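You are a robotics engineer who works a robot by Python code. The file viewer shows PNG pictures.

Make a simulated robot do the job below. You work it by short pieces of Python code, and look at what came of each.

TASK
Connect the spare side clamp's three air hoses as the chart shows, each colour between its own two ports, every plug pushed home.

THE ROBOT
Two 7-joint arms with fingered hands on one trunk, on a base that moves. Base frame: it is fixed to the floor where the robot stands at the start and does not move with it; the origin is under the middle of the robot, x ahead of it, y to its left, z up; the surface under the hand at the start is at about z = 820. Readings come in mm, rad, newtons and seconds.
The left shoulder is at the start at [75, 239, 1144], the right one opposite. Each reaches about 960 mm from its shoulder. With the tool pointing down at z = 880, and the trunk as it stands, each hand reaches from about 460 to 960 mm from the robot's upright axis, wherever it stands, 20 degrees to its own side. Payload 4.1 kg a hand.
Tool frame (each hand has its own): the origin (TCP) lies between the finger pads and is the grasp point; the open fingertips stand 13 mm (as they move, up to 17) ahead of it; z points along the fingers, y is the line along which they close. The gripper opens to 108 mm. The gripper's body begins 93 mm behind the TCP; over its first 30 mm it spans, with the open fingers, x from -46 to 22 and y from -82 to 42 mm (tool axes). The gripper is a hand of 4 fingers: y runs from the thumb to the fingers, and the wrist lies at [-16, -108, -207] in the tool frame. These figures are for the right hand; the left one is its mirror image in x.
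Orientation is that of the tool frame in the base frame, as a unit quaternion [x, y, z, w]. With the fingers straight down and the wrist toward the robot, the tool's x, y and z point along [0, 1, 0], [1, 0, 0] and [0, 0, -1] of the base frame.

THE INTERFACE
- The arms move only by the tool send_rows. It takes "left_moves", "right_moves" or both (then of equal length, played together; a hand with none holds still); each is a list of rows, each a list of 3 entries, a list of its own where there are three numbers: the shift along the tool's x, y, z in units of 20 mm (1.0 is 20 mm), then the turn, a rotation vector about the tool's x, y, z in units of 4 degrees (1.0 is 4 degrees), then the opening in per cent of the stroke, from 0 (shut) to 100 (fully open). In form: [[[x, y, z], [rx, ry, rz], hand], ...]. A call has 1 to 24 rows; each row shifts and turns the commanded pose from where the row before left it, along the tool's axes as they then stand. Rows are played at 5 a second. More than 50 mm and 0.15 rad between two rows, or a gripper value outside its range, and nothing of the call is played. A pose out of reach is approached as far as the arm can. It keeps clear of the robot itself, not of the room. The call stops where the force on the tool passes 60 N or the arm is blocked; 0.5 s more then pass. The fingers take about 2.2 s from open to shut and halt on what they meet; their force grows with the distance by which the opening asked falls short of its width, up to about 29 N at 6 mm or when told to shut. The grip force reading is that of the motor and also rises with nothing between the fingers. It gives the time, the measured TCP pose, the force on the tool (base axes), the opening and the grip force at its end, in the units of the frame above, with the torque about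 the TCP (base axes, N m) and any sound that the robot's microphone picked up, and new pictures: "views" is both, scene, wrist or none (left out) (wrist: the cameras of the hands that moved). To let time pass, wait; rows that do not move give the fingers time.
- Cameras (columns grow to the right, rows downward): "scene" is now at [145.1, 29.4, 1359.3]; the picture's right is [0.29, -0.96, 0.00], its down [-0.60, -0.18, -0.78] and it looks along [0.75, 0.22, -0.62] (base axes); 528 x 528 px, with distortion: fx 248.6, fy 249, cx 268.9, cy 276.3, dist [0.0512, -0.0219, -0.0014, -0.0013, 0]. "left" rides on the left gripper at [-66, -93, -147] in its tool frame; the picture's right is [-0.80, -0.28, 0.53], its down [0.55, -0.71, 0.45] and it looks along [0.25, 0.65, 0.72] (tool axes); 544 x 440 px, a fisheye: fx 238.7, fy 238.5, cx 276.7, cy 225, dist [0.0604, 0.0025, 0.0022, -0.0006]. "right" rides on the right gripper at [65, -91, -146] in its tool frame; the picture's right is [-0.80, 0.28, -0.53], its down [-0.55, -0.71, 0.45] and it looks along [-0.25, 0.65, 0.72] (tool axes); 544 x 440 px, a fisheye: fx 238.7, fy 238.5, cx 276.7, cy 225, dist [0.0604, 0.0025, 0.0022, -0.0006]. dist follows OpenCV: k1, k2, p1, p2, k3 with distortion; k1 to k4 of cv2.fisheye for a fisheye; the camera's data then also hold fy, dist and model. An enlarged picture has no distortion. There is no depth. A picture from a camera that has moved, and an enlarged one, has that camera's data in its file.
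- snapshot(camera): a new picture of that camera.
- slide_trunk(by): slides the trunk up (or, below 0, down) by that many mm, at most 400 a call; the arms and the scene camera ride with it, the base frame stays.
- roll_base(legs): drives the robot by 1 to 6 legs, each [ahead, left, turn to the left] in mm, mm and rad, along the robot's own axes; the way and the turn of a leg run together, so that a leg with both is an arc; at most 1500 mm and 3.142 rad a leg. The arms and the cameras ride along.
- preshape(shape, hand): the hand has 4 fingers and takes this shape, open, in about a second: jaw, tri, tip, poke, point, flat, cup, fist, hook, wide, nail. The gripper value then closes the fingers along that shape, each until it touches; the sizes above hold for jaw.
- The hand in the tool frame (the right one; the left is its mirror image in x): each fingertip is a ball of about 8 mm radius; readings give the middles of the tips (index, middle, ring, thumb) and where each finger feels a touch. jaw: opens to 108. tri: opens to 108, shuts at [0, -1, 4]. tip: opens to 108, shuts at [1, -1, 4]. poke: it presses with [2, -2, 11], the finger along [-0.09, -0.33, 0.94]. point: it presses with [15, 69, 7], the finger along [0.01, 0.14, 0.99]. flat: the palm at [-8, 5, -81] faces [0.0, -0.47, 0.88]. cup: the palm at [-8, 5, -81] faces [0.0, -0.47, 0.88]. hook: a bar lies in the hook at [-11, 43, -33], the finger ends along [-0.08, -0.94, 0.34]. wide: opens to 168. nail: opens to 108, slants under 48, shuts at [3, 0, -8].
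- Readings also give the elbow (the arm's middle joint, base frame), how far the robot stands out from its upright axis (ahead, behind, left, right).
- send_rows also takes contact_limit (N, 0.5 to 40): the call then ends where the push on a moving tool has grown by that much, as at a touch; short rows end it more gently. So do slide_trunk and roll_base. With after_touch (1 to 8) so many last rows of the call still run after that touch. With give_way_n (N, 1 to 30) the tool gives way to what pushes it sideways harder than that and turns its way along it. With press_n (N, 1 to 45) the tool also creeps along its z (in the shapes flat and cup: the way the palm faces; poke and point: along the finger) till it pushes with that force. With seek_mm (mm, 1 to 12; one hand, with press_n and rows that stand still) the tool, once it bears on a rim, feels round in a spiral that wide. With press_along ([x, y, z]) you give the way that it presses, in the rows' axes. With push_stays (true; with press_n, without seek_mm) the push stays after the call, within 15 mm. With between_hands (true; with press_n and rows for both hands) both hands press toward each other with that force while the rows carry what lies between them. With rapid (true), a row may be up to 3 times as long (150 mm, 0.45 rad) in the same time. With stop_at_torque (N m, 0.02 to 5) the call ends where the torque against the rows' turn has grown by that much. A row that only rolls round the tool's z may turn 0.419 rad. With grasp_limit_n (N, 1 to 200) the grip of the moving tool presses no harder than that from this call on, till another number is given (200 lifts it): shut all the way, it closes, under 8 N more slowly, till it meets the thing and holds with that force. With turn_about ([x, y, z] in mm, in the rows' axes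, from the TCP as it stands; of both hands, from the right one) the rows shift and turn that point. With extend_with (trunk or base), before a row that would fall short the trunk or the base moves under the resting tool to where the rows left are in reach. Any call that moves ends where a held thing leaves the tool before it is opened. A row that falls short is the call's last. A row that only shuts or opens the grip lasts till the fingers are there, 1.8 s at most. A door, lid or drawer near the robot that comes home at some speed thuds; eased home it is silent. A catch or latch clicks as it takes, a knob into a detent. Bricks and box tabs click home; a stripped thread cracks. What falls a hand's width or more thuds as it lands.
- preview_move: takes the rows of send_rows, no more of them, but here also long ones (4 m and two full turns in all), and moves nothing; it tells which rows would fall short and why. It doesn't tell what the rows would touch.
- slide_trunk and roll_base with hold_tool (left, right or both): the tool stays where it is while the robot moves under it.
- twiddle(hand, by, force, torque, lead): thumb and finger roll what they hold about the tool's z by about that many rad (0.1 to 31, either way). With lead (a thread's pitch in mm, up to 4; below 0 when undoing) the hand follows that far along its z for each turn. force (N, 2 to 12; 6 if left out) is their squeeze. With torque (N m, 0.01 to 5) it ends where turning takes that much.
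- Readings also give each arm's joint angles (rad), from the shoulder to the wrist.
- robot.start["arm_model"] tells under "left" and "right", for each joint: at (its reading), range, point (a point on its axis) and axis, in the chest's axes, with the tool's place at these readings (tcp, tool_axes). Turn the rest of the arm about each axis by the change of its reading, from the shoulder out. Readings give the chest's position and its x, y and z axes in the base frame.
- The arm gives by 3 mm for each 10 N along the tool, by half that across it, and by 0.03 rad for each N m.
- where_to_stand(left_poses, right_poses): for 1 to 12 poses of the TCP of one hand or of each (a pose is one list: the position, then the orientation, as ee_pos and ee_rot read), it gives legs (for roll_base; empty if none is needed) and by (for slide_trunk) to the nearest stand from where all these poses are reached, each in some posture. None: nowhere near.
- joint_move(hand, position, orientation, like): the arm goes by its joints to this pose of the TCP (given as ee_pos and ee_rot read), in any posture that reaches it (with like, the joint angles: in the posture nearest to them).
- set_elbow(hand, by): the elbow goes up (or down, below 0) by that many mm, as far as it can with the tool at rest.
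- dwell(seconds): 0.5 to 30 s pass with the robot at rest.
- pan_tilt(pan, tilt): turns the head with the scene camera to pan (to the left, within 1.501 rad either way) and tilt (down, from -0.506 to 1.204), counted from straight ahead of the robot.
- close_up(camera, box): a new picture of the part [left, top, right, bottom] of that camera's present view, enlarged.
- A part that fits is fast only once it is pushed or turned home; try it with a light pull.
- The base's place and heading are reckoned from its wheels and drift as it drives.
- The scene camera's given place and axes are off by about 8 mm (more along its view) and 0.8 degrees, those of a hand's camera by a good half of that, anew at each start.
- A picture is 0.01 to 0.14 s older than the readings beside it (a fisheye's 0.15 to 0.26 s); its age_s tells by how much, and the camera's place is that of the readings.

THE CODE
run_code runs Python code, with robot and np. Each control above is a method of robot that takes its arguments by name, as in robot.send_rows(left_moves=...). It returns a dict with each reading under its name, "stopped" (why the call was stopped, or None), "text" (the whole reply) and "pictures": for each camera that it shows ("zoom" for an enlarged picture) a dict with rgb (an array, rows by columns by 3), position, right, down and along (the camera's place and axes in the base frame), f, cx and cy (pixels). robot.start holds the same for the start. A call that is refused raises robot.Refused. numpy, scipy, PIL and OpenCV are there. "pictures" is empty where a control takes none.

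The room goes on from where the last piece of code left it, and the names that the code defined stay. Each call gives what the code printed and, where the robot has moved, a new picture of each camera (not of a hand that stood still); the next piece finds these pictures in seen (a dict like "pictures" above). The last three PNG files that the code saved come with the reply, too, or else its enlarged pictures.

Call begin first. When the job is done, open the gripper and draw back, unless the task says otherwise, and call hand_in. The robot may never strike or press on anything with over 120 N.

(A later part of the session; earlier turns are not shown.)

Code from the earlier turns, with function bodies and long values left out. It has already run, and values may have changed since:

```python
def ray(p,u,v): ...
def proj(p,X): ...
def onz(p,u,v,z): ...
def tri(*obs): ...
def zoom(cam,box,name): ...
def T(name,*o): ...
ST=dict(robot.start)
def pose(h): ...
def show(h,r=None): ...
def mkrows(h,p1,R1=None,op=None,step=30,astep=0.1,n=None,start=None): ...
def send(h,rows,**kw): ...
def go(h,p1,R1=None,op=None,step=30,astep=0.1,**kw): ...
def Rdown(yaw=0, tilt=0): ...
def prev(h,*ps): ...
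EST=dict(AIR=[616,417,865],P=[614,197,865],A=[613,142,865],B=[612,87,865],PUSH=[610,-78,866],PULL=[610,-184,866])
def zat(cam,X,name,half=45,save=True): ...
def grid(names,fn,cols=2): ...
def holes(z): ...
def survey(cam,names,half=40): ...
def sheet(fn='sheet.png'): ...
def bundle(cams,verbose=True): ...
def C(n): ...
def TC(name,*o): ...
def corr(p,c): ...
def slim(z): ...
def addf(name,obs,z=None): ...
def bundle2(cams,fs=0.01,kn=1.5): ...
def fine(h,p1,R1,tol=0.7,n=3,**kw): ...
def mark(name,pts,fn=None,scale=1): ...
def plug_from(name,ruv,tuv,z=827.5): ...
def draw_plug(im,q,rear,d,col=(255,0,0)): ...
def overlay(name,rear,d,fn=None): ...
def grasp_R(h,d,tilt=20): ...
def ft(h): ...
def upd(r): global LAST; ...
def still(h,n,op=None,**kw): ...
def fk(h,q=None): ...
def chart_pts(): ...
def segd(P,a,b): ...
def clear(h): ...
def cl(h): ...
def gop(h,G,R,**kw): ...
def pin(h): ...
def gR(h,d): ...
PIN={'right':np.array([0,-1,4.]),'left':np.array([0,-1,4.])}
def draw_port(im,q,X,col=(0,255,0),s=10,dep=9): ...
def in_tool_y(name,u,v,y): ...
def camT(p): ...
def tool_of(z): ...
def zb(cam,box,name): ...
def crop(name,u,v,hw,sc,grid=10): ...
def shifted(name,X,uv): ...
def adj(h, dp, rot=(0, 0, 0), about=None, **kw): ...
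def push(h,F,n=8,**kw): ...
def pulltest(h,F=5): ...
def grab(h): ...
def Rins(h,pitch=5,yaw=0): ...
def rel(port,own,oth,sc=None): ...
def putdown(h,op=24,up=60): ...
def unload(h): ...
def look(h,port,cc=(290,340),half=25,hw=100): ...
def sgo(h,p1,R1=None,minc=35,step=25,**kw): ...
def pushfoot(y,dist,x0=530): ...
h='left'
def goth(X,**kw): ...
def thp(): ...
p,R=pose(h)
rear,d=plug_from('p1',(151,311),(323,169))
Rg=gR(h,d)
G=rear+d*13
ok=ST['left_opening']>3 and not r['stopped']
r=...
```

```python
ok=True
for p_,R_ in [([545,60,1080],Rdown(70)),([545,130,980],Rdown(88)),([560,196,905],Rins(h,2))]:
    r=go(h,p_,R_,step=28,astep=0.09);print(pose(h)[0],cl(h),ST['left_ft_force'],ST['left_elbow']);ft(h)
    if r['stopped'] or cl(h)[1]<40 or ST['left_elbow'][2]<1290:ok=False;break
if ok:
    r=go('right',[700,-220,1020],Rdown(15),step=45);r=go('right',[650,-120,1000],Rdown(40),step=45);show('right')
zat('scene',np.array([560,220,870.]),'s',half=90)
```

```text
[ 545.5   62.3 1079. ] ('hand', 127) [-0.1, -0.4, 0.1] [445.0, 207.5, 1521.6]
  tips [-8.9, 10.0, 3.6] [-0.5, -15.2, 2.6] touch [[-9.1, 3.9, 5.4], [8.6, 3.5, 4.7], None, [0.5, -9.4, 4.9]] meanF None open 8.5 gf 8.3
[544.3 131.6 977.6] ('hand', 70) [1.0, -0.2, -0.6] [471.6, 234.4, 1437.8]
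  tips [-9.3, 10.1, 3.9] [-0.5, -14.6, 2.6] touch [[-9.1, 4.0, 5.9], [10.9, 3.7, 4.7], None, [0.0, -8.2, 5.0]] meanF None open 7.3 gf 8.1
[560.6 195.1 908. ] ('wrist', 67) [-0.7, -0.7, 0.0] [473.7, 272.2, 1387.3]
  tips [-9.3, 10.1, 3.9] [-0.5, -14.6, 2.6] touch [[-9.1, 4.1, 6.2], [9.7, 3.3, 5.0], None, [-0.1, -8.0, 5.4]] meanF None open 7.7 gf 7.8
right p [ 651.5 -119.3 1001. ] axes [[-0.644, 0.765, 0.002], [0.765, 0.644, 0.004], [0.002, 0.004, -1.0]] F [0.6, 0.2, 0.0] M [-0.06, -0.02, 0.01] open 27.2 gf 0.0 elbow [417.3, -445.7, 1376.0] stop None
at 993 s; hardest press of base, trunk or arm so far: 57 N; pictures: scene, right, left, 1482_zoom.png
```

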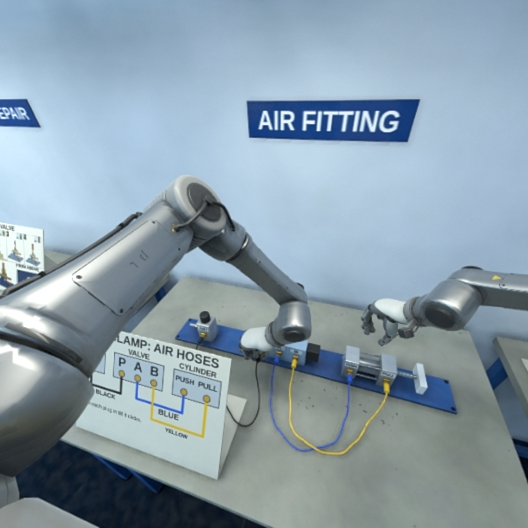

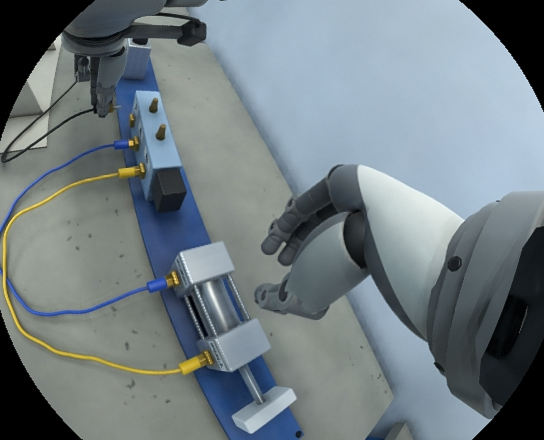

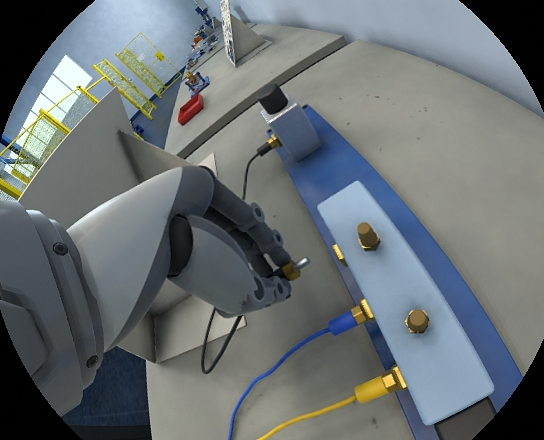

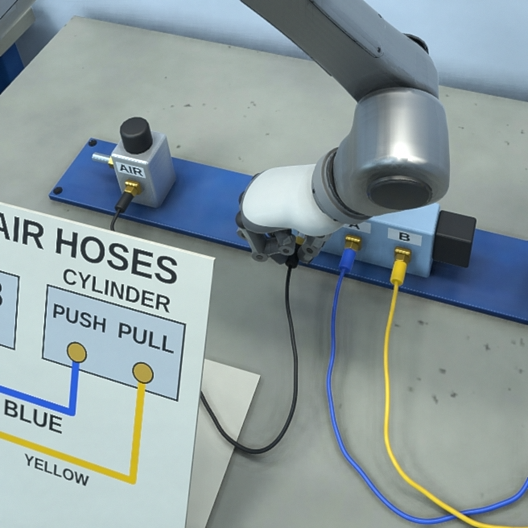

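```python
TIP=np.array([-29.5,-3.,3.5]);Ri=Rins(h,2)
r=go(h,EST['P']+[-9,0,0]-Ri.apply(TIP),Ri,step=10,contact_limit=4);show(h);ft(h);print(cl(h))
look(h,'P',hw=100,half=22)
```

```text
left p [567.3 201.4 873.9] axes [[-0.999, -0.002, -0.036], [-0.002, 1.0, 0.002], [0.036, 0.002, -0.999]] F [0.7, -0.5, 0.5] M [0.01, 0.01, 0.0] open 8.0 gf 8.1 elbow [472.4, 280.0, 1348.9] stop None
  tips [-8.6, 9.6, 3.3] [0.3, -14.1, 2.9] touch [[-9.7, 3.7, 6.3], [9.2, 3.9, 5.7], None, [0.4, -7.4, 5.3]] meanF None open 8.0 gf 8.1
('wrist', 76)
at 996 s; hardest press of base, trunk or arm so far: 57 N; pictures: scene, left, o.png
```

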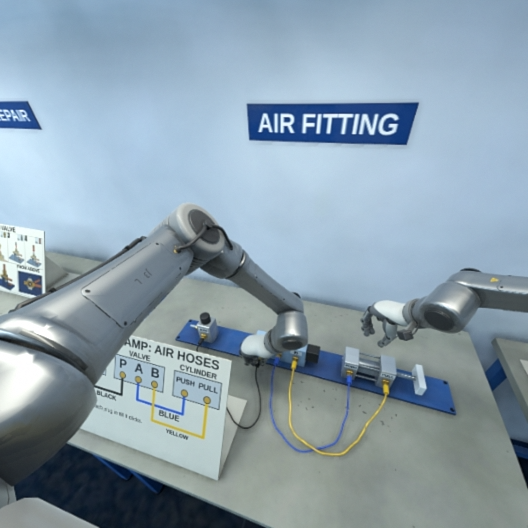

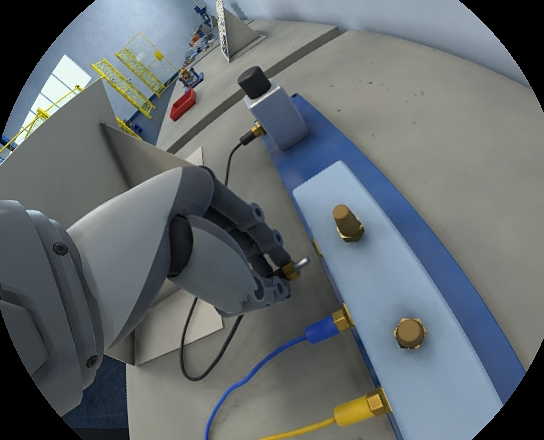

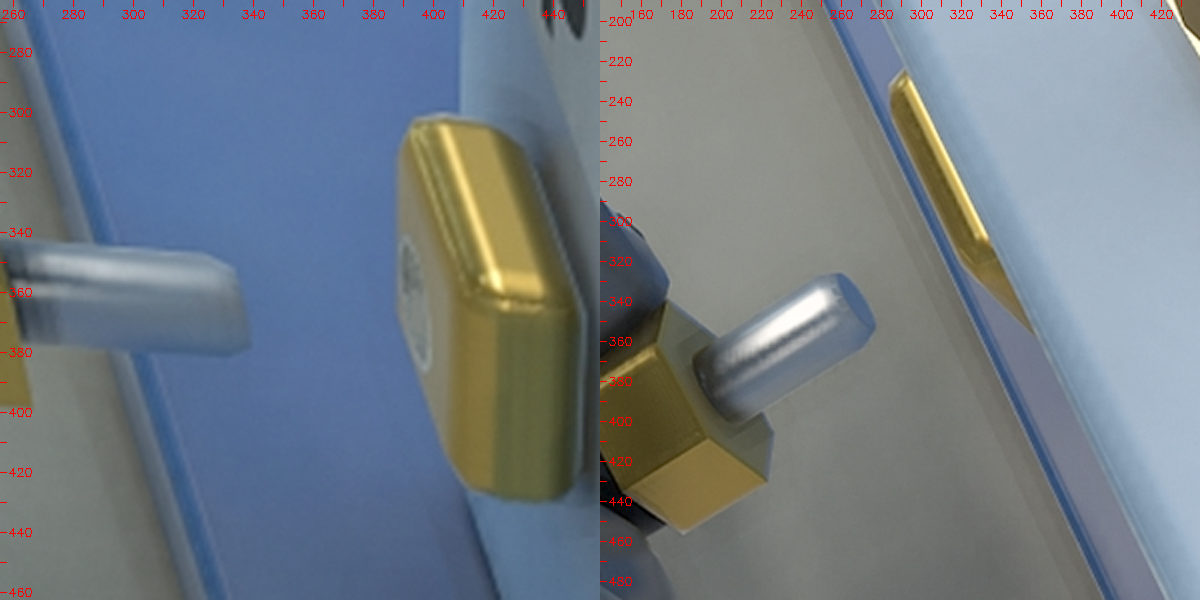

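```python
off,dd=rel('P',[(323,300),(267,341),(197,381)],[(394,364),(336,365),(262,361)])
a=np.array(proj(C('i1'),EST['P']));b=np.array(proj(C('i1'),EST['P']+[-10,0,0]));print(a,a-b,(a-b)[1]/(a-b)[0])
print(np.array(proj(C('i1'),EST['P']+[0,1,0]))-a,np.array(proj(C('i1'),EST['P']+[0,0,1]))-a)
```

```text
tip-port [-10.17  -0.8   -1.1 ] [0.3 0.3] base [-22.46  -0.54  -2.09] [0.8 0.8] len 12.3 yaw -1.2 pitch up 4.6
tip in tool [-28.72  -3.81   3.97]
[403.67 369.3 ] [59.1   7.52] 0.12726084227208992
[-1.26 -3.6 ] [ 0.07 -3.98]
at 996 s; hardest press of base, trunk or arm so far: 57 N; pictures: none, as the robot has not moved
```

```python
TIP=np.array([-28.72,-3.81,3.97])
r=adj(h,[6.5,0.8,1.1],(0,3,1),step=4,contact_limit=3)
show(h);ft(h)
look(h,'P',hw=100,half=22)
```

```text
left p [575.6 200.8 875.4] axes [[-1.0, -0.02, 0.022], [-0.02, 1.0, -0.006], [-0.022, -0.006, -1.0]] F [-0.1, 0.9, -1.3] M [0.0, -0.02, 0.01] open 8.9 gf 8.4 elbow [470.1, 281.4, 1344.2] stop None
  tips [-8.6, 9.6, 3.3] [0.3, -14.1, 2.9] touch [[-8.7, 4.6, 6.6], [9.4, 3.3, 5.7], None, [0.1, -8.4, 4.9]] meanF None open 8.9 gf 8.4
at 996 s; hardest press of base, trunk or arm so far: 57 N; pictures: scene, left, o.png
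```

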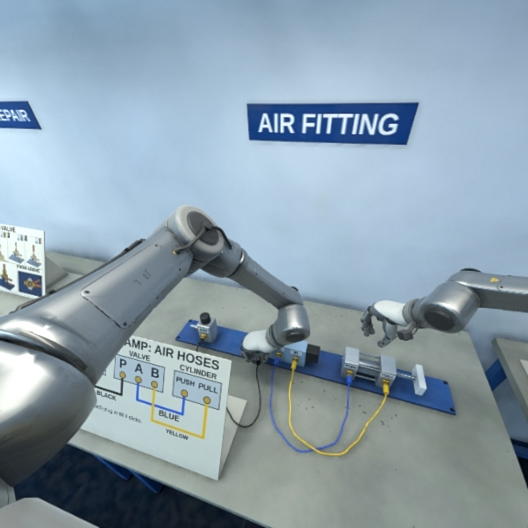

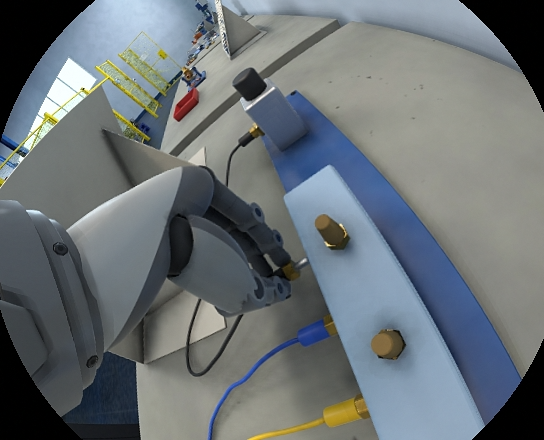

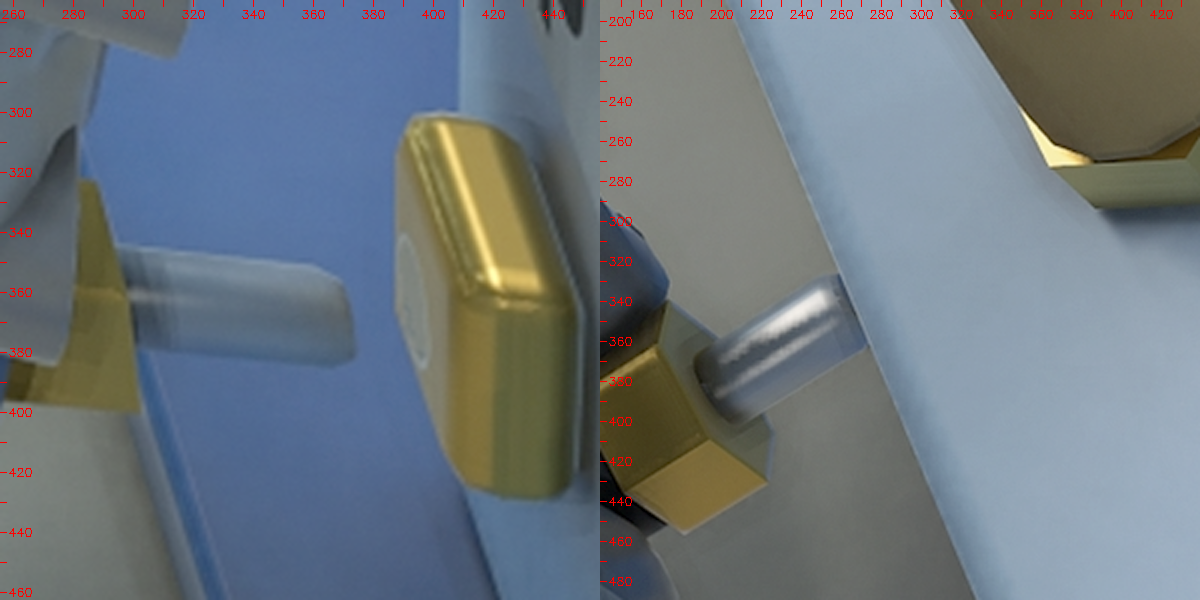

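```python
def tipw():
    p,R=pose(h);return p+R.apply(TIP)
t0=tipw()
r=send(h,[[(pose(h)[1].inv().apply([0.5,1.0,1.2])/20).tolist(),[0,0,0],0]])
print(tipw()-t0)
look(h,'P',hw=100,half=22)
```

```text
[-0.29  1.81  1.25]
at 997 s; hardest press of base, trunk or arm so far: 57 N; pictures: scene, o.png
```

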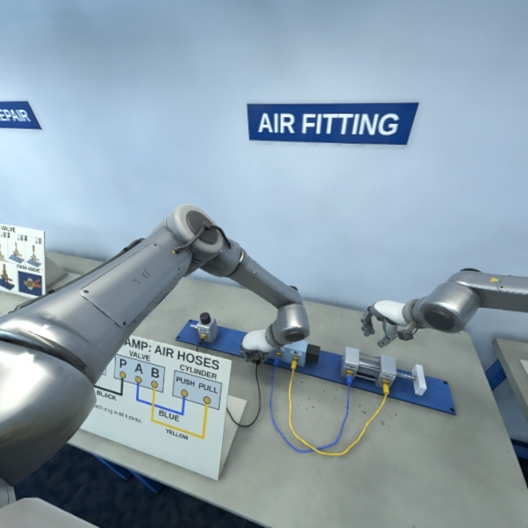

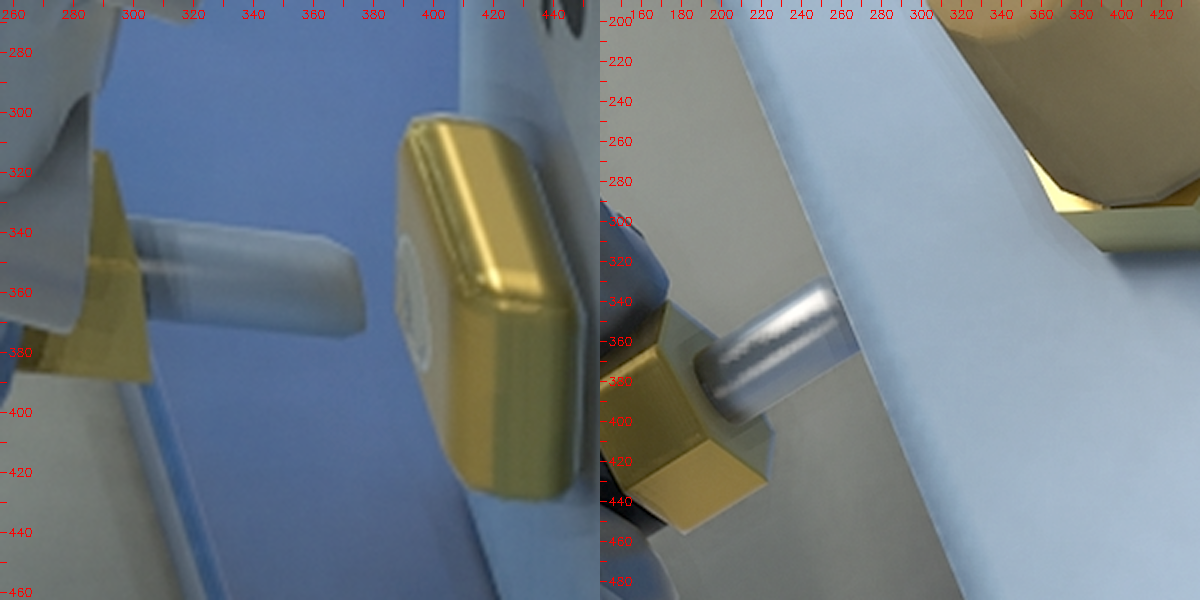

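```python
t0=tipw();v=(pose(h)[1].inv().apply([2,0,0])/20).tolist()
r=send(h,[[v,[0,0,0],0]]*5,contact_limit=3)
print(tipw()-t0);show(h);ft(h)
look(h,'P',hw=100,half=22)
```

```text
STOPPED stopped in row 4 (left hand): the force on the tool changed by as much as was asked; the commanded pose now lies on the row's line, as far along as the tool got
[4.19 0.1  0.44]
left p [579.5 202.7 877.1] axes [[-1.0, -0.02, 0.022], [-0.02, 1.0, -0.004], [-0.022, -0.004, -1.0]] F [-1.8, 0.8, 0.1] M [0.04, -0.03, 0.02] open 7.5 gf 7.6 elbow [470.0, 284.8, 1345.1] stop stopped in row 4 (left hand): the force on the tool changed by as much as was asked; the commanded pose now lies on the row's line, as far along as the tool got
  tips [-8.6, 9.6, 3.3] [0.3, -14.1, 2.9] touch [[-8.4, 3.6, 6.0], [8.8, 3.5, 6.2], None, [0.4, -7.7, 5.1]] meanF None open 7.5 gf 7.6
at 998 s; hardest press of base, trunk or arm so far: 57 N; pictures: scene, left, o.png
```

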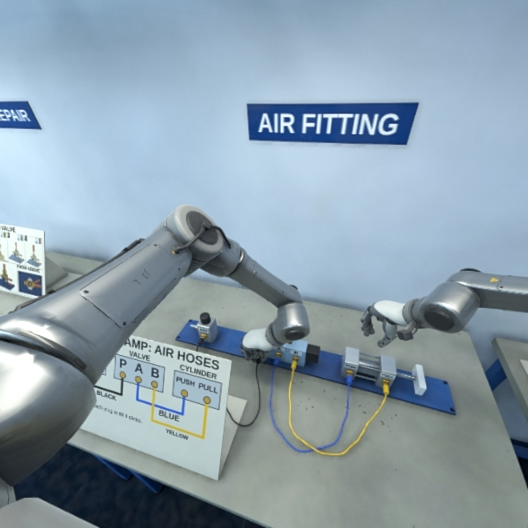

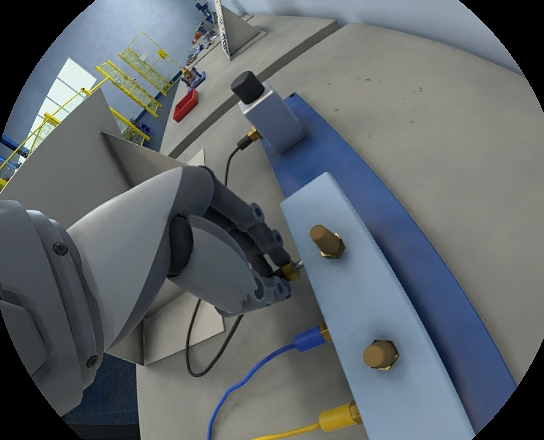

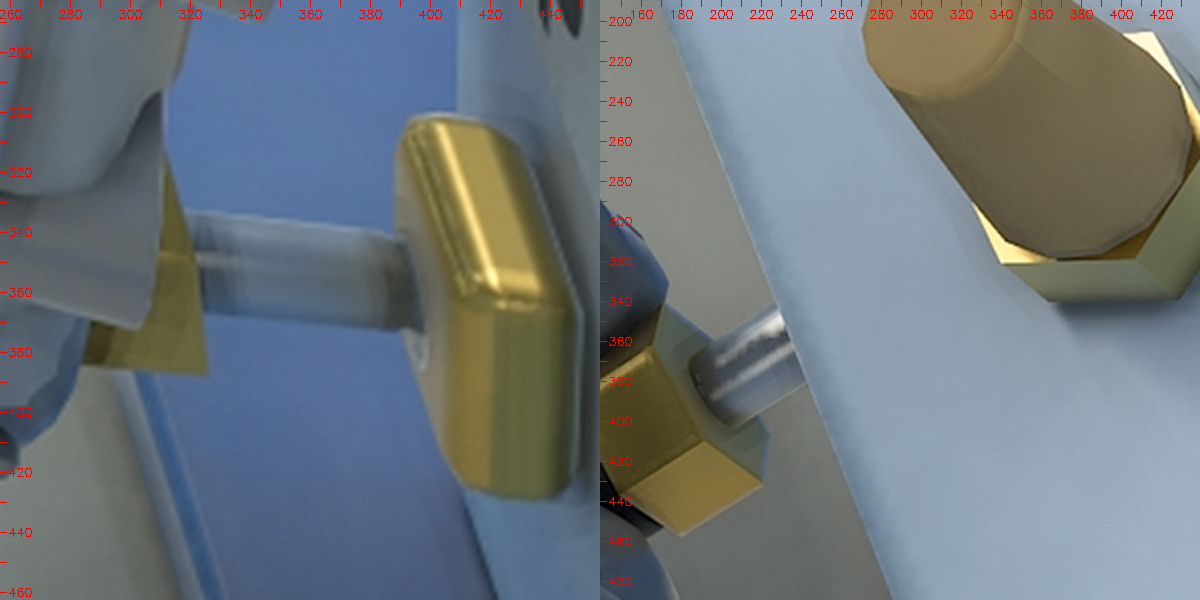

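```python
t0=tipw();Ri_=pose(h)[1].inv()
r=send(h,[[(Ri_.apply([-0.8,-1.1,-1.0])/20).tolist(),[0,0,0],0]]);print(tipw()-t0,ST['left_ft_force'])
r=send(h,[[(Ri_.apply([1.5,0,0])/20).tolist(),[0,0,0],0]]*5,contact_limit=3)
print(tipw()-t0);show(h);ft(h)
look(h,'P',hw=100,half=22)
```

```text
[-1.69 -0.95 -1.99] [-1.4, -0.4, -0.1]
STOPPED stopped in row 3 (left hand): the force on the tool changed by as much as was asked; the commanded pose now lies on the row's line, as far along as the tool got
[-0.19 -0.26 -1.59]
left p [579.3 202.5 875.4] axes [[-1.0, -0.018, 0.018], [-0.018, 1.0, -0.004], [-0.018, -0.004, -1.0]] F [-0.4, 0.1, 0.1] M [0.0, 0.01, 0.02] open 7.5 gf 8.3 elbow [469.0, 282.7, 1342.3] stop stopped in row 3 (left hand): the force on the tool changed by as much as was asked; the commanded pose now lies on the row's line, as far along as the tool got
  tips [-8.6, 9.6, 3.3] [0.3, -14.1, 2.9] touch [[-9.5, 4.3, 6.3], [8.8, 4.2, 6.6], None, [-1.5, -8.2, 6.3]] meanF None open 7.5 gf 8.3
at 1000 s; hardest press of base, trunk or arm so far: 57 N; pictures: scene, o.png
```

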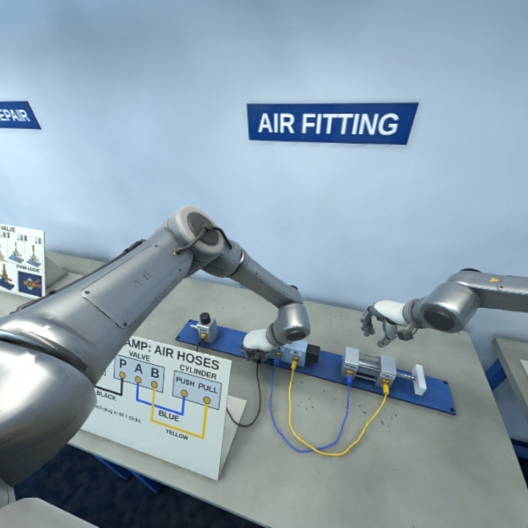

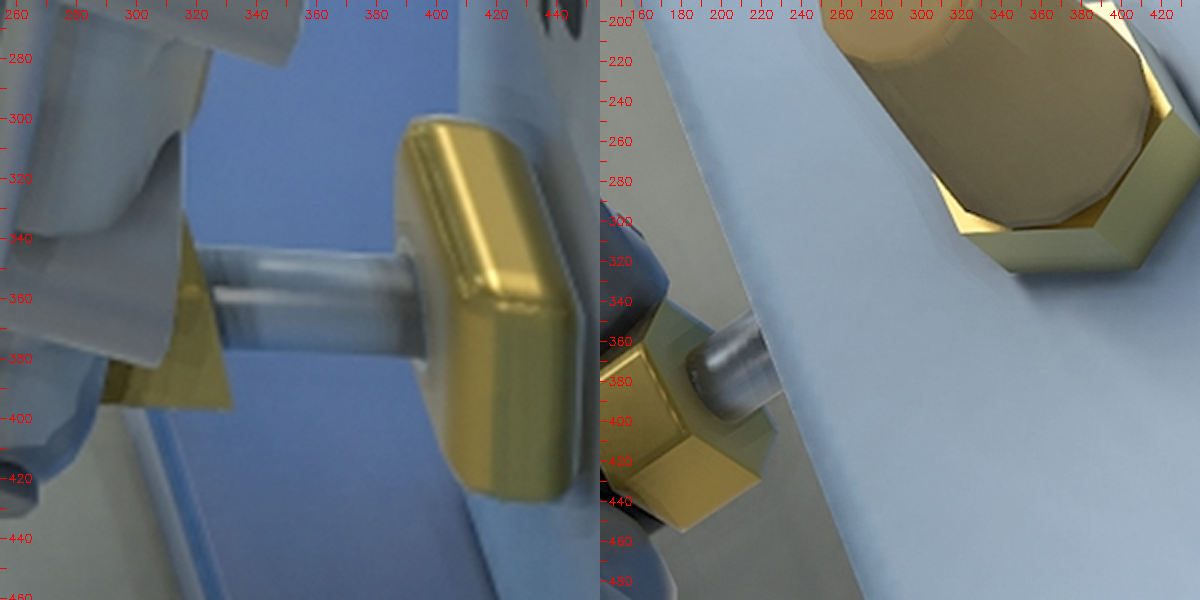

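```python
t0=tipw();Ri_=pose(h)[1].inv()
r=send(h,[[(Ri_.apply([0.5,-0.6,1.2])/20).tolist(),[0,0,0],0]]);print(tipw()-t0,ST['left_ft_force'])
r=push(h,5,n=5)
print(tipw()-t0);show(h)
look(h,'P',hw=100,half=22)
```

```text
[-0.1 -1.   1.5] [-1.1, 0.8, -0.5]
moved [ 3.5  0.2 -0.6] F [-4.0, 1.1, 0.1] None
  tips [-9.9, 9.0, 3.8] [0.3, -14.1, 2.9] touch [[-9.5, 4.7, 6.1], [8.5, 2.7, 6.3], None, [-1.3, -8.1, 6.4]] meanF [-2.24, 0.12, 0.0] open 6.5 gf 8.3
]
hardest press of base, trunk or arm so far: 57 N
stops so far: 1
[ 3.39 -0.73  0.77]
left p [582.7 201.7 876.3] axes [[-1.0, -0.02, 0.022], [-0.02, 1.0, 0.0], [-0.022, -0.0, -1.0]] F [-4.0, 1.1, 0.1] M [0.01, 0.06, 0.0] open 6.5 gf 8.3 elbow [471.4, 281.0, 1344.8] stop None
at 1003 s; hardest press of base, trunk or arm so far: 57 N; pictures: scene, left, o.png
```

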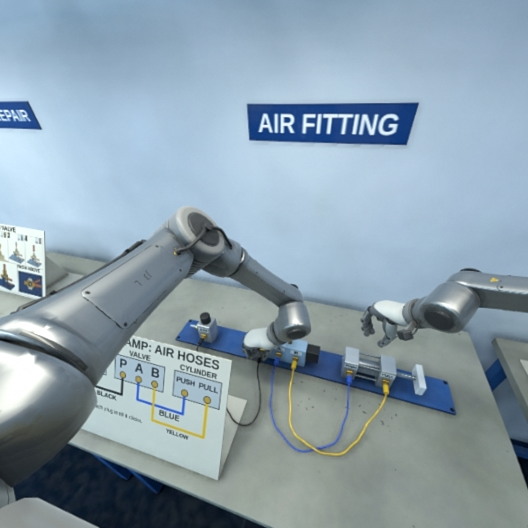

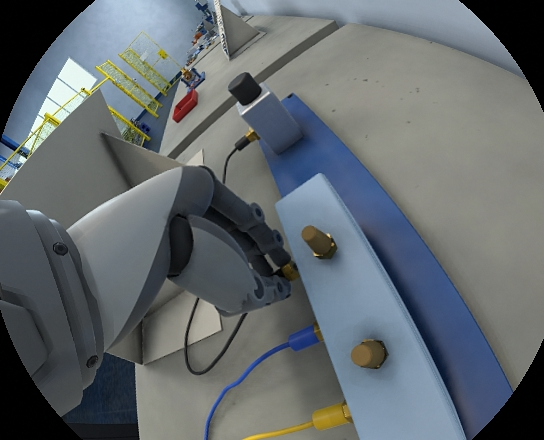

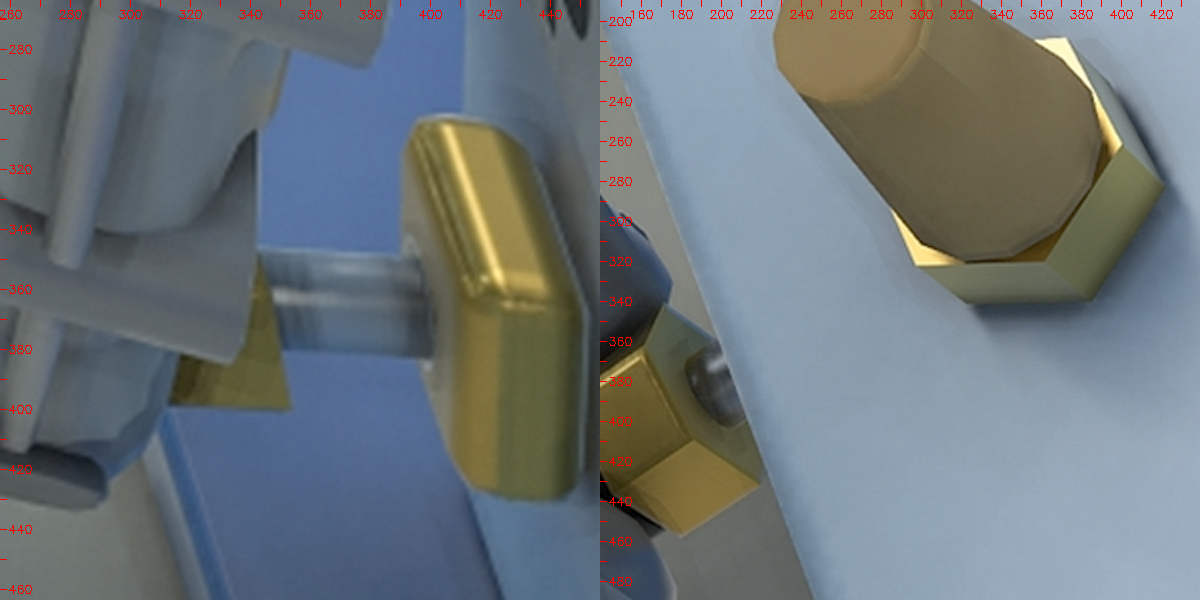

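```python
t0=tipw();Ri_=pose(h)[1].inv()
r=send(h,[[(Ri_.apply([0.3,0.6,1.8])/20).tolist(),[0,0,0],0]]);print(tipw()-t0,ST['left_ft_force'])
r=push(h,11,n=6,grasp_limit_n=15)
print(tipw()-t0);show(h)
look(h,'P',hw=100,half=22)
```

```text
[0.4  0.29 2.01] [-2.1, 0.5, 0.5]
moved [6.2 0.1 1.5] F [-5.3, -0.6, 3.2] None
  tips [-9.5, 6.4, 4.4] [-1.0, -10.6, 3.1] touch [[-8.6, 2.5, 5.9], [4.9, 3.1, 11.0], None, [-1.6, -5.9, 7.5]] meanF [-4.49, 0.43, 2.41] open 5.0 gf 4.6
]
hardest press of base, trunk or arm so far: 57 N
stops so far: 1
[6.59 0.4  3.44]
left p [589.3 202.1 879.8] axes [[-1.0, -0.02, 0.024], [-0.02, 1.0, 0.0], [-0.024, -0.0, -1.0]] F [-5.3, -0.6, 3.2] M [-0.02, 0.01, 0.0] open 5.0 gf 4.6 elbow [473.0, 282.2, 1344.1] stop None
at 1005 s; hardest press of base, trunk or arm so far: 57 N; pictures: scene, left, o.png
```

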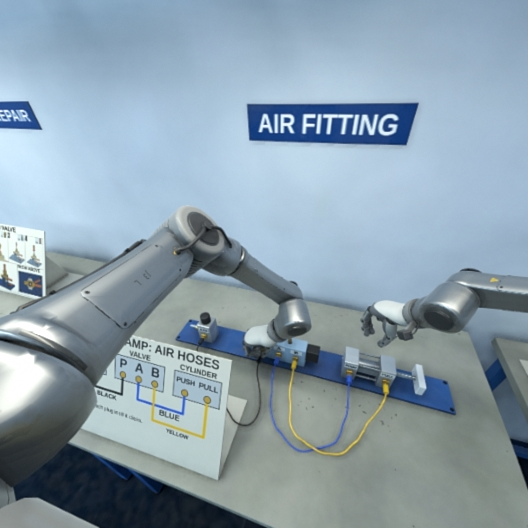

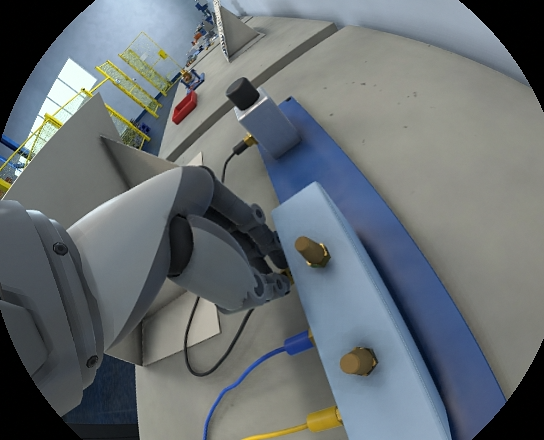

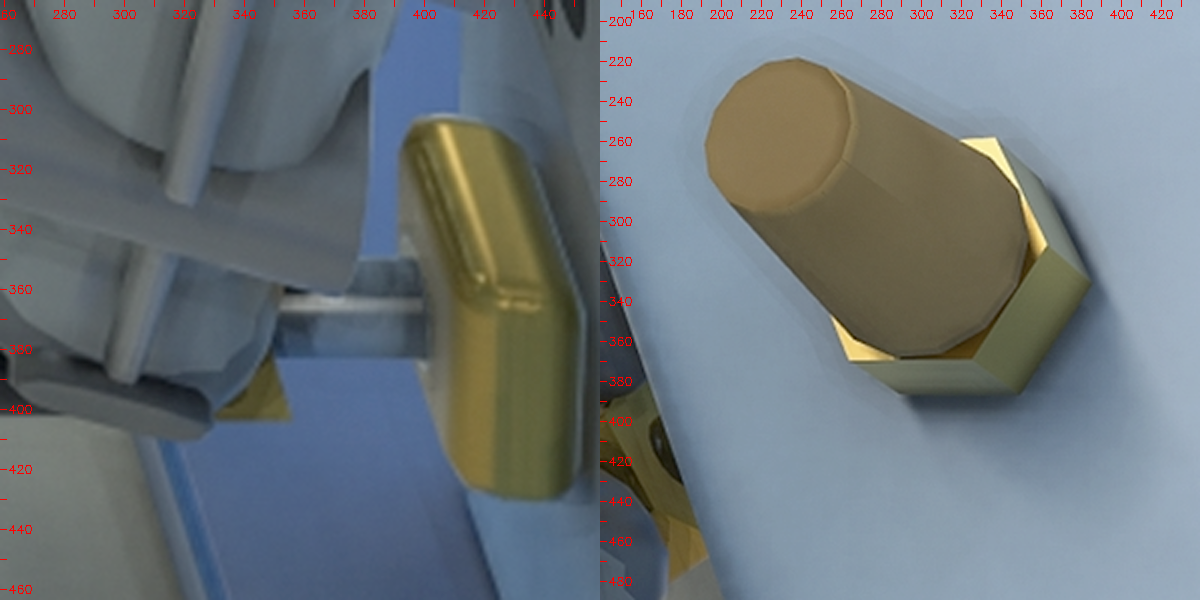

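```python
Ri_=pose(h)[1].inv()
r=send(h,[[(Ri_.apply([0,0,1.5])/20).tolist(),[0,0,0],12],[(Ri_.apply([-1.5,0,0])/20).tolist(),[0,0,0],21],[[0,0,0],[0,0,0],21]])
show(h);ft(h)
look(h,'P',cc=(200,380),hw=150,half=30)
```

```text
left p [589.4 202.  879.9] axes [[-1.0, -0.018, 0.02], [-0.018, 1.0, -0.006], [-0.02, -0.006, -1.0]] F [0.4, -0.3, -0.6] M [0.0, -0.01, -0.01] open 20.8 gf 0.1 elbow [471.0, 281.9, 1347.4] stop None
  tips [-9.7, 17.6, 3.9] [1.5, -18.6, 2.8] touch None meanF None open 20.8 gf 0.1
at 1006 s; hardest press of base, trunk or arm so far: 57 N; pictures: scene, left, o.png
```

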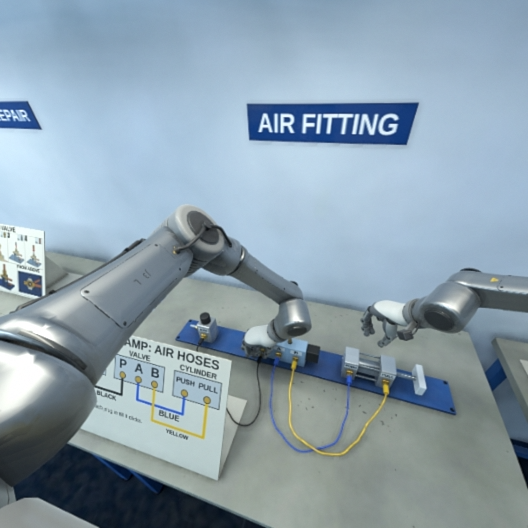

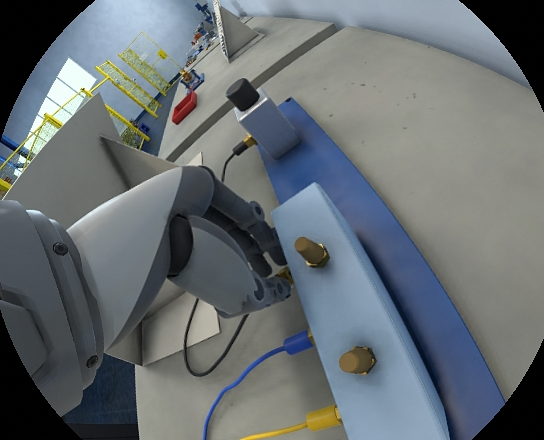

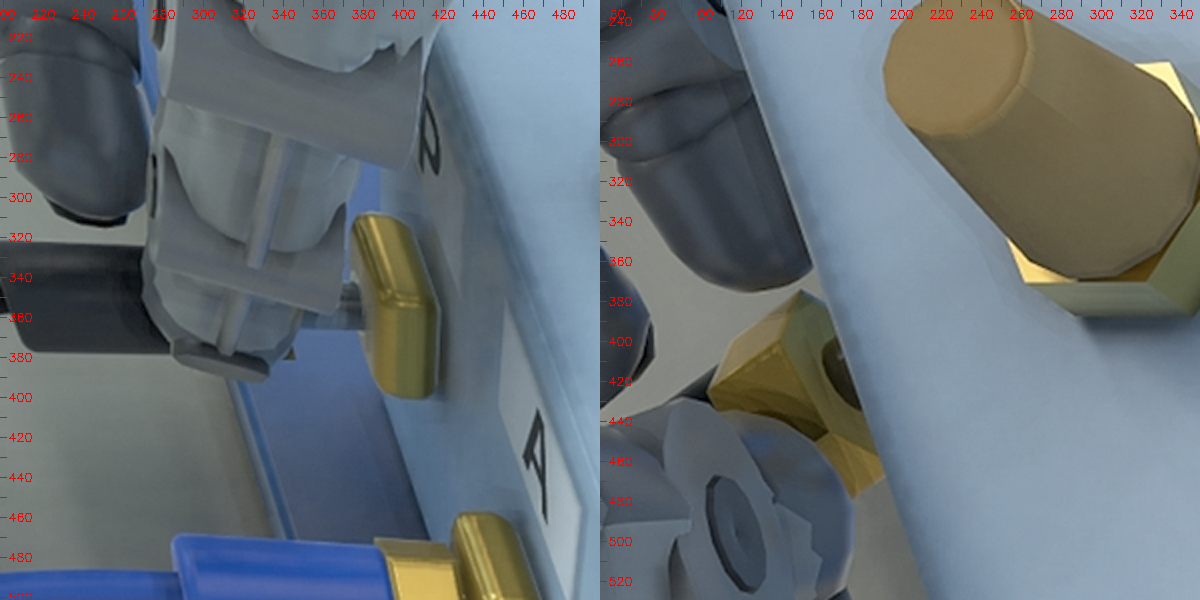

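```python
r=go(h,[582,201,881],Rins(h,0),step=4,op=27)
show(h)
look(h,'P',cc=(170,390),hw=150,half=30)
for y in (196,199,202): print(y,np.round(proj(C('c3'),np.array([590,y,869.]))),np.round(proj(C('c3'),np.array([575,y,867.5]))))
```

```text
left p [580.8 199.9 880.9] axes [[-1.0, 0.004, 0.0], [0.004, 1.0, 0.004], [0.0, 0.004, -1.0]] F [-0.5, 0.8, 0.3] M [0.0, -0.03, -0.02] open 30.6 gf 0.0 elbow [475.0, 276.0, 1349.5] stop None
196 [176. 429.] [105. 477.]
199 [170. 413.] [100. 461.]
202 [164. 397.] [ 94. 446.]
at 1007 s; hardest press of base, trunk or arm so far: 57 N; pictures: scene, left, o.png
```

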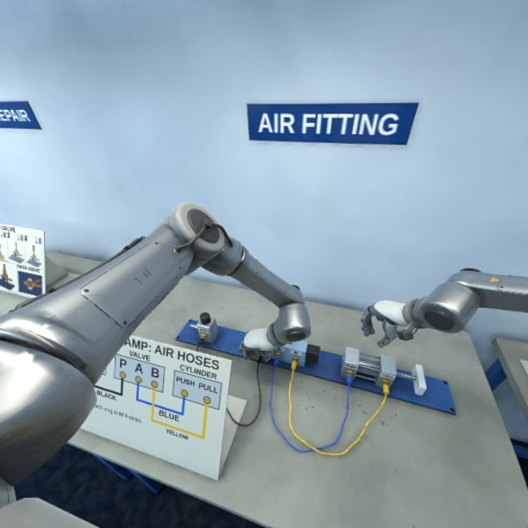

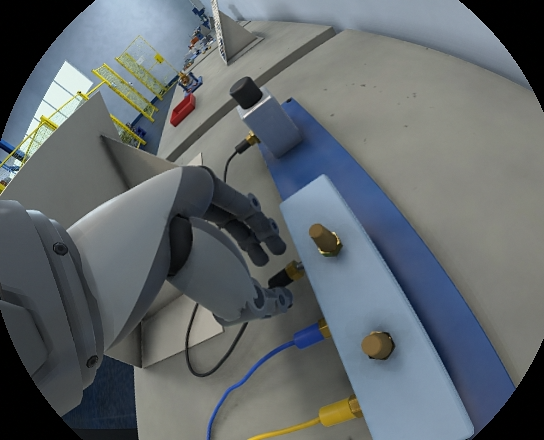

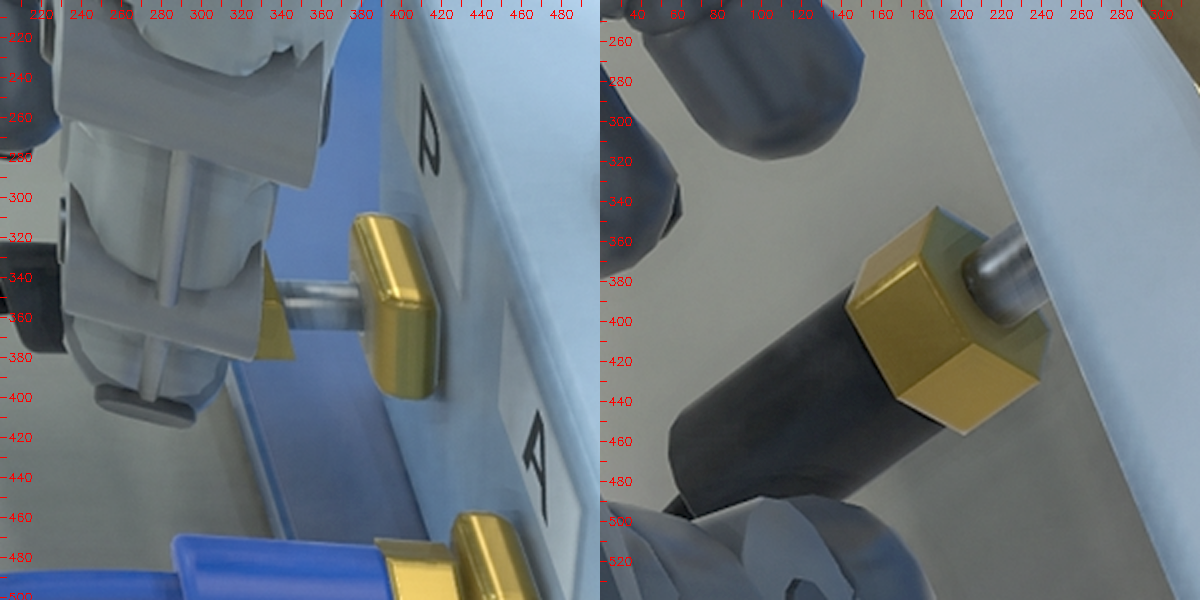

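```python
r=go(h,[582.5,199.3,869.5],Rins(h,0),step=4,op=25,contact_limit=2)
show(h);ft(h);print(cl(h))
look(h,'P',cc=(170,390),hw=150,half=30)
```

```text
left p [584.2 200.4 869.4] axes [[-1.0, 0.004, 0.002], [0.004, 1.0, 0.004], [-0.002, 0.004, -1.0]] F [0.2, -0.2, -0.4] M [0.01, -0.01, -0.02] open 24.9 gf 0.1 elbow [472.5, 276.5, 1341.5] stop None
  tips [-9.7, 21.3, 3.6] [1.4, -22.1, 3.7] touch None meanF None open 24.9 gf 0.1
('wrist', 96)
at 1008 s; hardest press of base, trunk or arm so far: 57 N; pictures: scene, left, o.png
```

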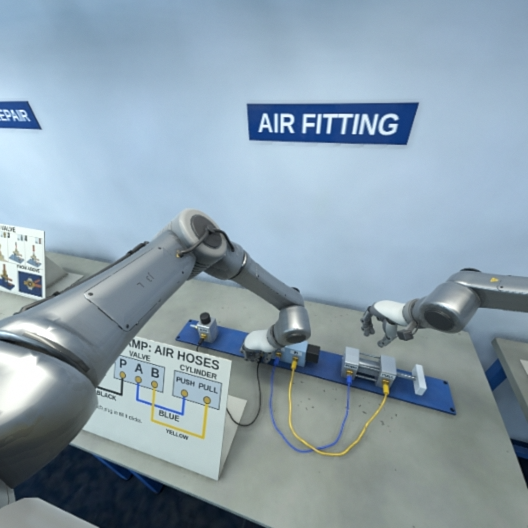

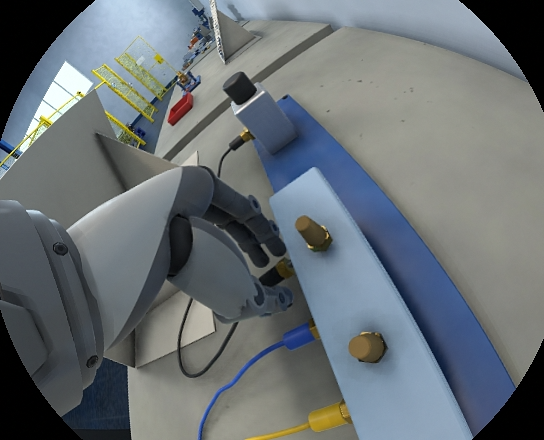

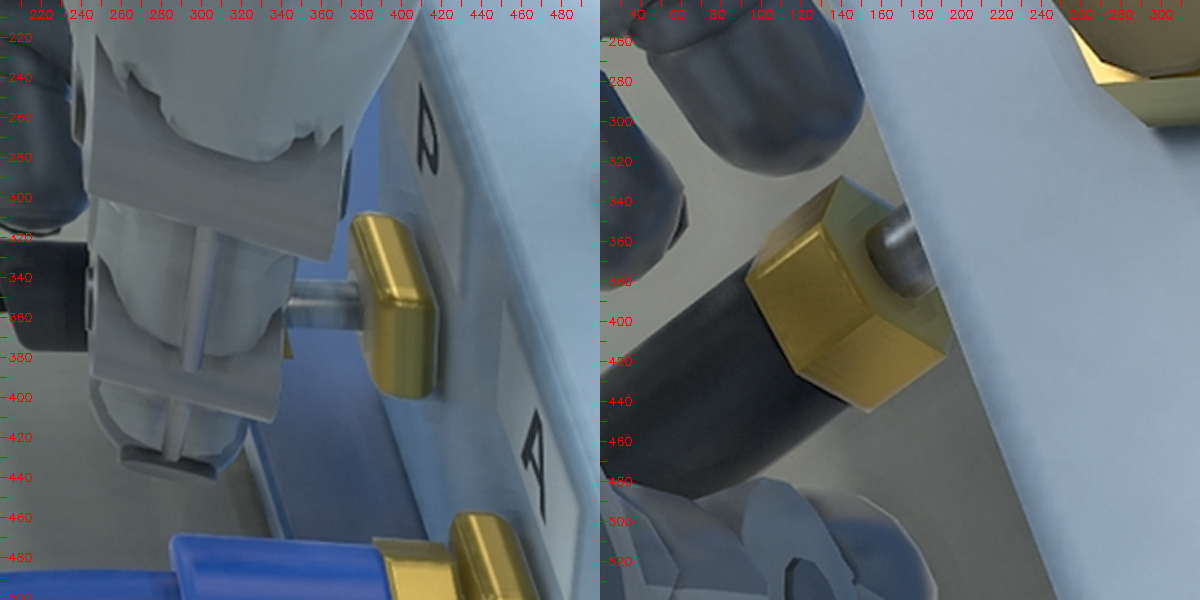

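```python
Ri_=pose(h)[1].inv()
r=send(h,[[(Ri_.apply([-2.2,-0.6,-0.7])/20).tolist(),[0,0,0],22]]);show(h)
r=still(h,3,op=0,grasp_limit_n=200)
show(h);ft(h)
look(h,'P',cc=(170,390),hw=100,half=22)
```

```text
left p [580.9 198.5 868.8] axes [[-1.0, -0.004, 0.002], [-0.004, 1.0, -0.002], [-0.002, -0.002, -1.0]] F [0.0, 0.6, 0.0] M [-0.01, -0.02, 0.01] open 23.4 gf 0.0 elbow [469.3, 276.7, 1339.7] stop None
left p [581.6 198.7 867.8] axes [[-1.0, -0.004, 0.004], [-0.004, 1.0, -0.002], [-0.004, -0.002, -1.0]] F [-2.1, -0.2, -0.5] M [-0.04, 0.04, 0.02] open 6.7 gf 28.6 elbow [470.6, 276.7, 1340.1] stop None
  tips [-7.9, 10.6, 4.0] [0.3, -12.1, 2.9] touch [[-9.7, 7.7, 0.4], [8.3, 7.2, 3.0], None, [-0.3, -6.8, 2.7]] meanF [-0.64, -0.06, 0.06] open 6.7 gf 28.6
at 1010 s; hardest press of base, trunk or arm so far: 57 N; pictures: scene, left, o.png
```

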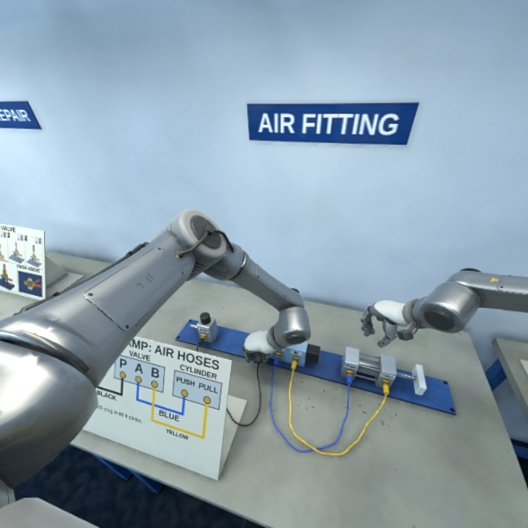

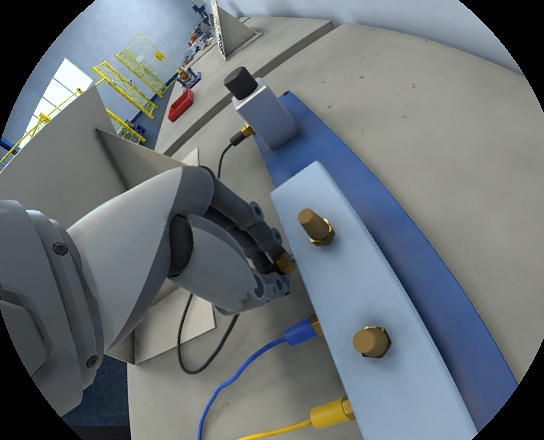

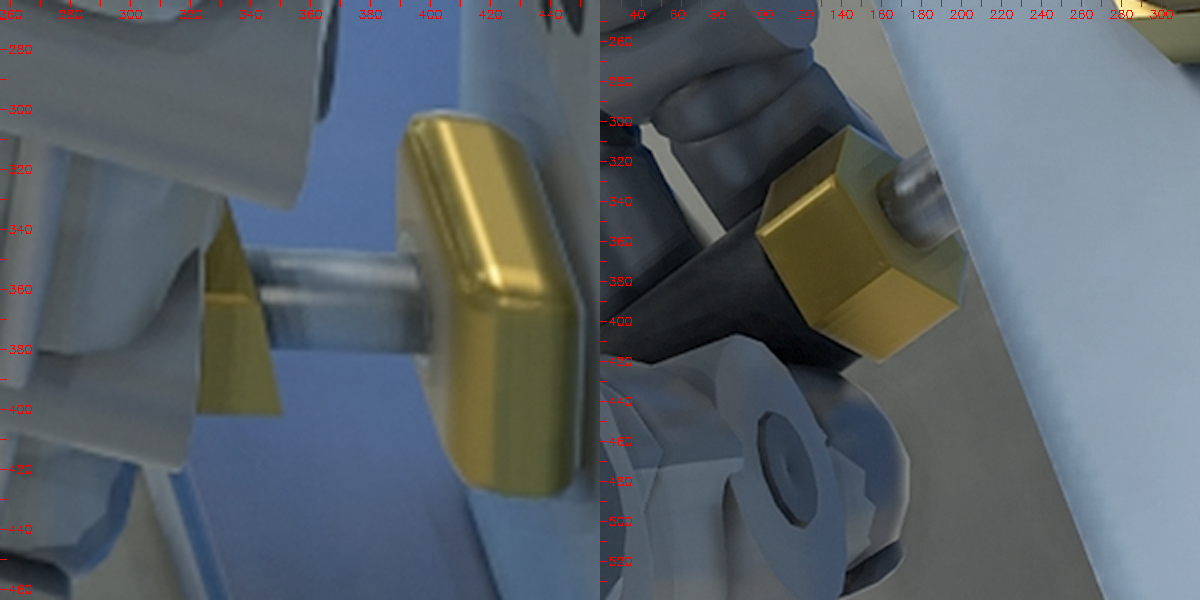

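```python
Ri_=pose(h)[1].inv()
r=send(h,[[(Ri_.apply([1.0,0,2.9])/20).tolist(),(Ri_.apply([0,1.5,0])/4).tolist(),0]]);show(h)
r=push(h,22,n=10)
show(h)
look(h,'P',cc=(170,390),hw=100,half=22)
```

```text
left p [581.5 199.4 870.5] axes [[-1.0, -0.008, 0.026], [-0.008, 1.0, 0.0], [-0.026, -0.0, -1.0]] F [-3.1, 0.3, -0.9] M [0.01, 0.08, 0.01] open 6.3 gf 28.8 elbow [469.3, 278.0, 1336.4] stop None
>> heard: snap
moved [12.5 -1.5 -1.1] F [-21.9, -0.2, -5.6] None
  tips [-8.6, 11.3, 3.8] [-0.9, -11.4, 2.2] touch [[-8.7, 6.8, 1.6], [12.3, 6.8, 2.1], None, [-0.9, -5.7, 0.5]] meanF [-13.94, -0.51, -4.13] open 8.2 gf 29.9
]
heard: snap
hardest press of base, trunk or arm so far: 57 N
stops so far: 1
left p [594.  197.9 869.4] axes [[-0.999, -0.006, 0.032], [-0.006, 1.0, -0.002], [-0.032, -0.002, -0.999]] F [-21.9, -0.2, -5.6] M [-0.03, -0.01, -0.13] open 8.2 gf 29.9 elbow [469.8, 274.1, 1330.8] stop None
at 1014 s; hardest press of base, trunk or arm so far: 57 N; pictures: scene, left, o.png
```

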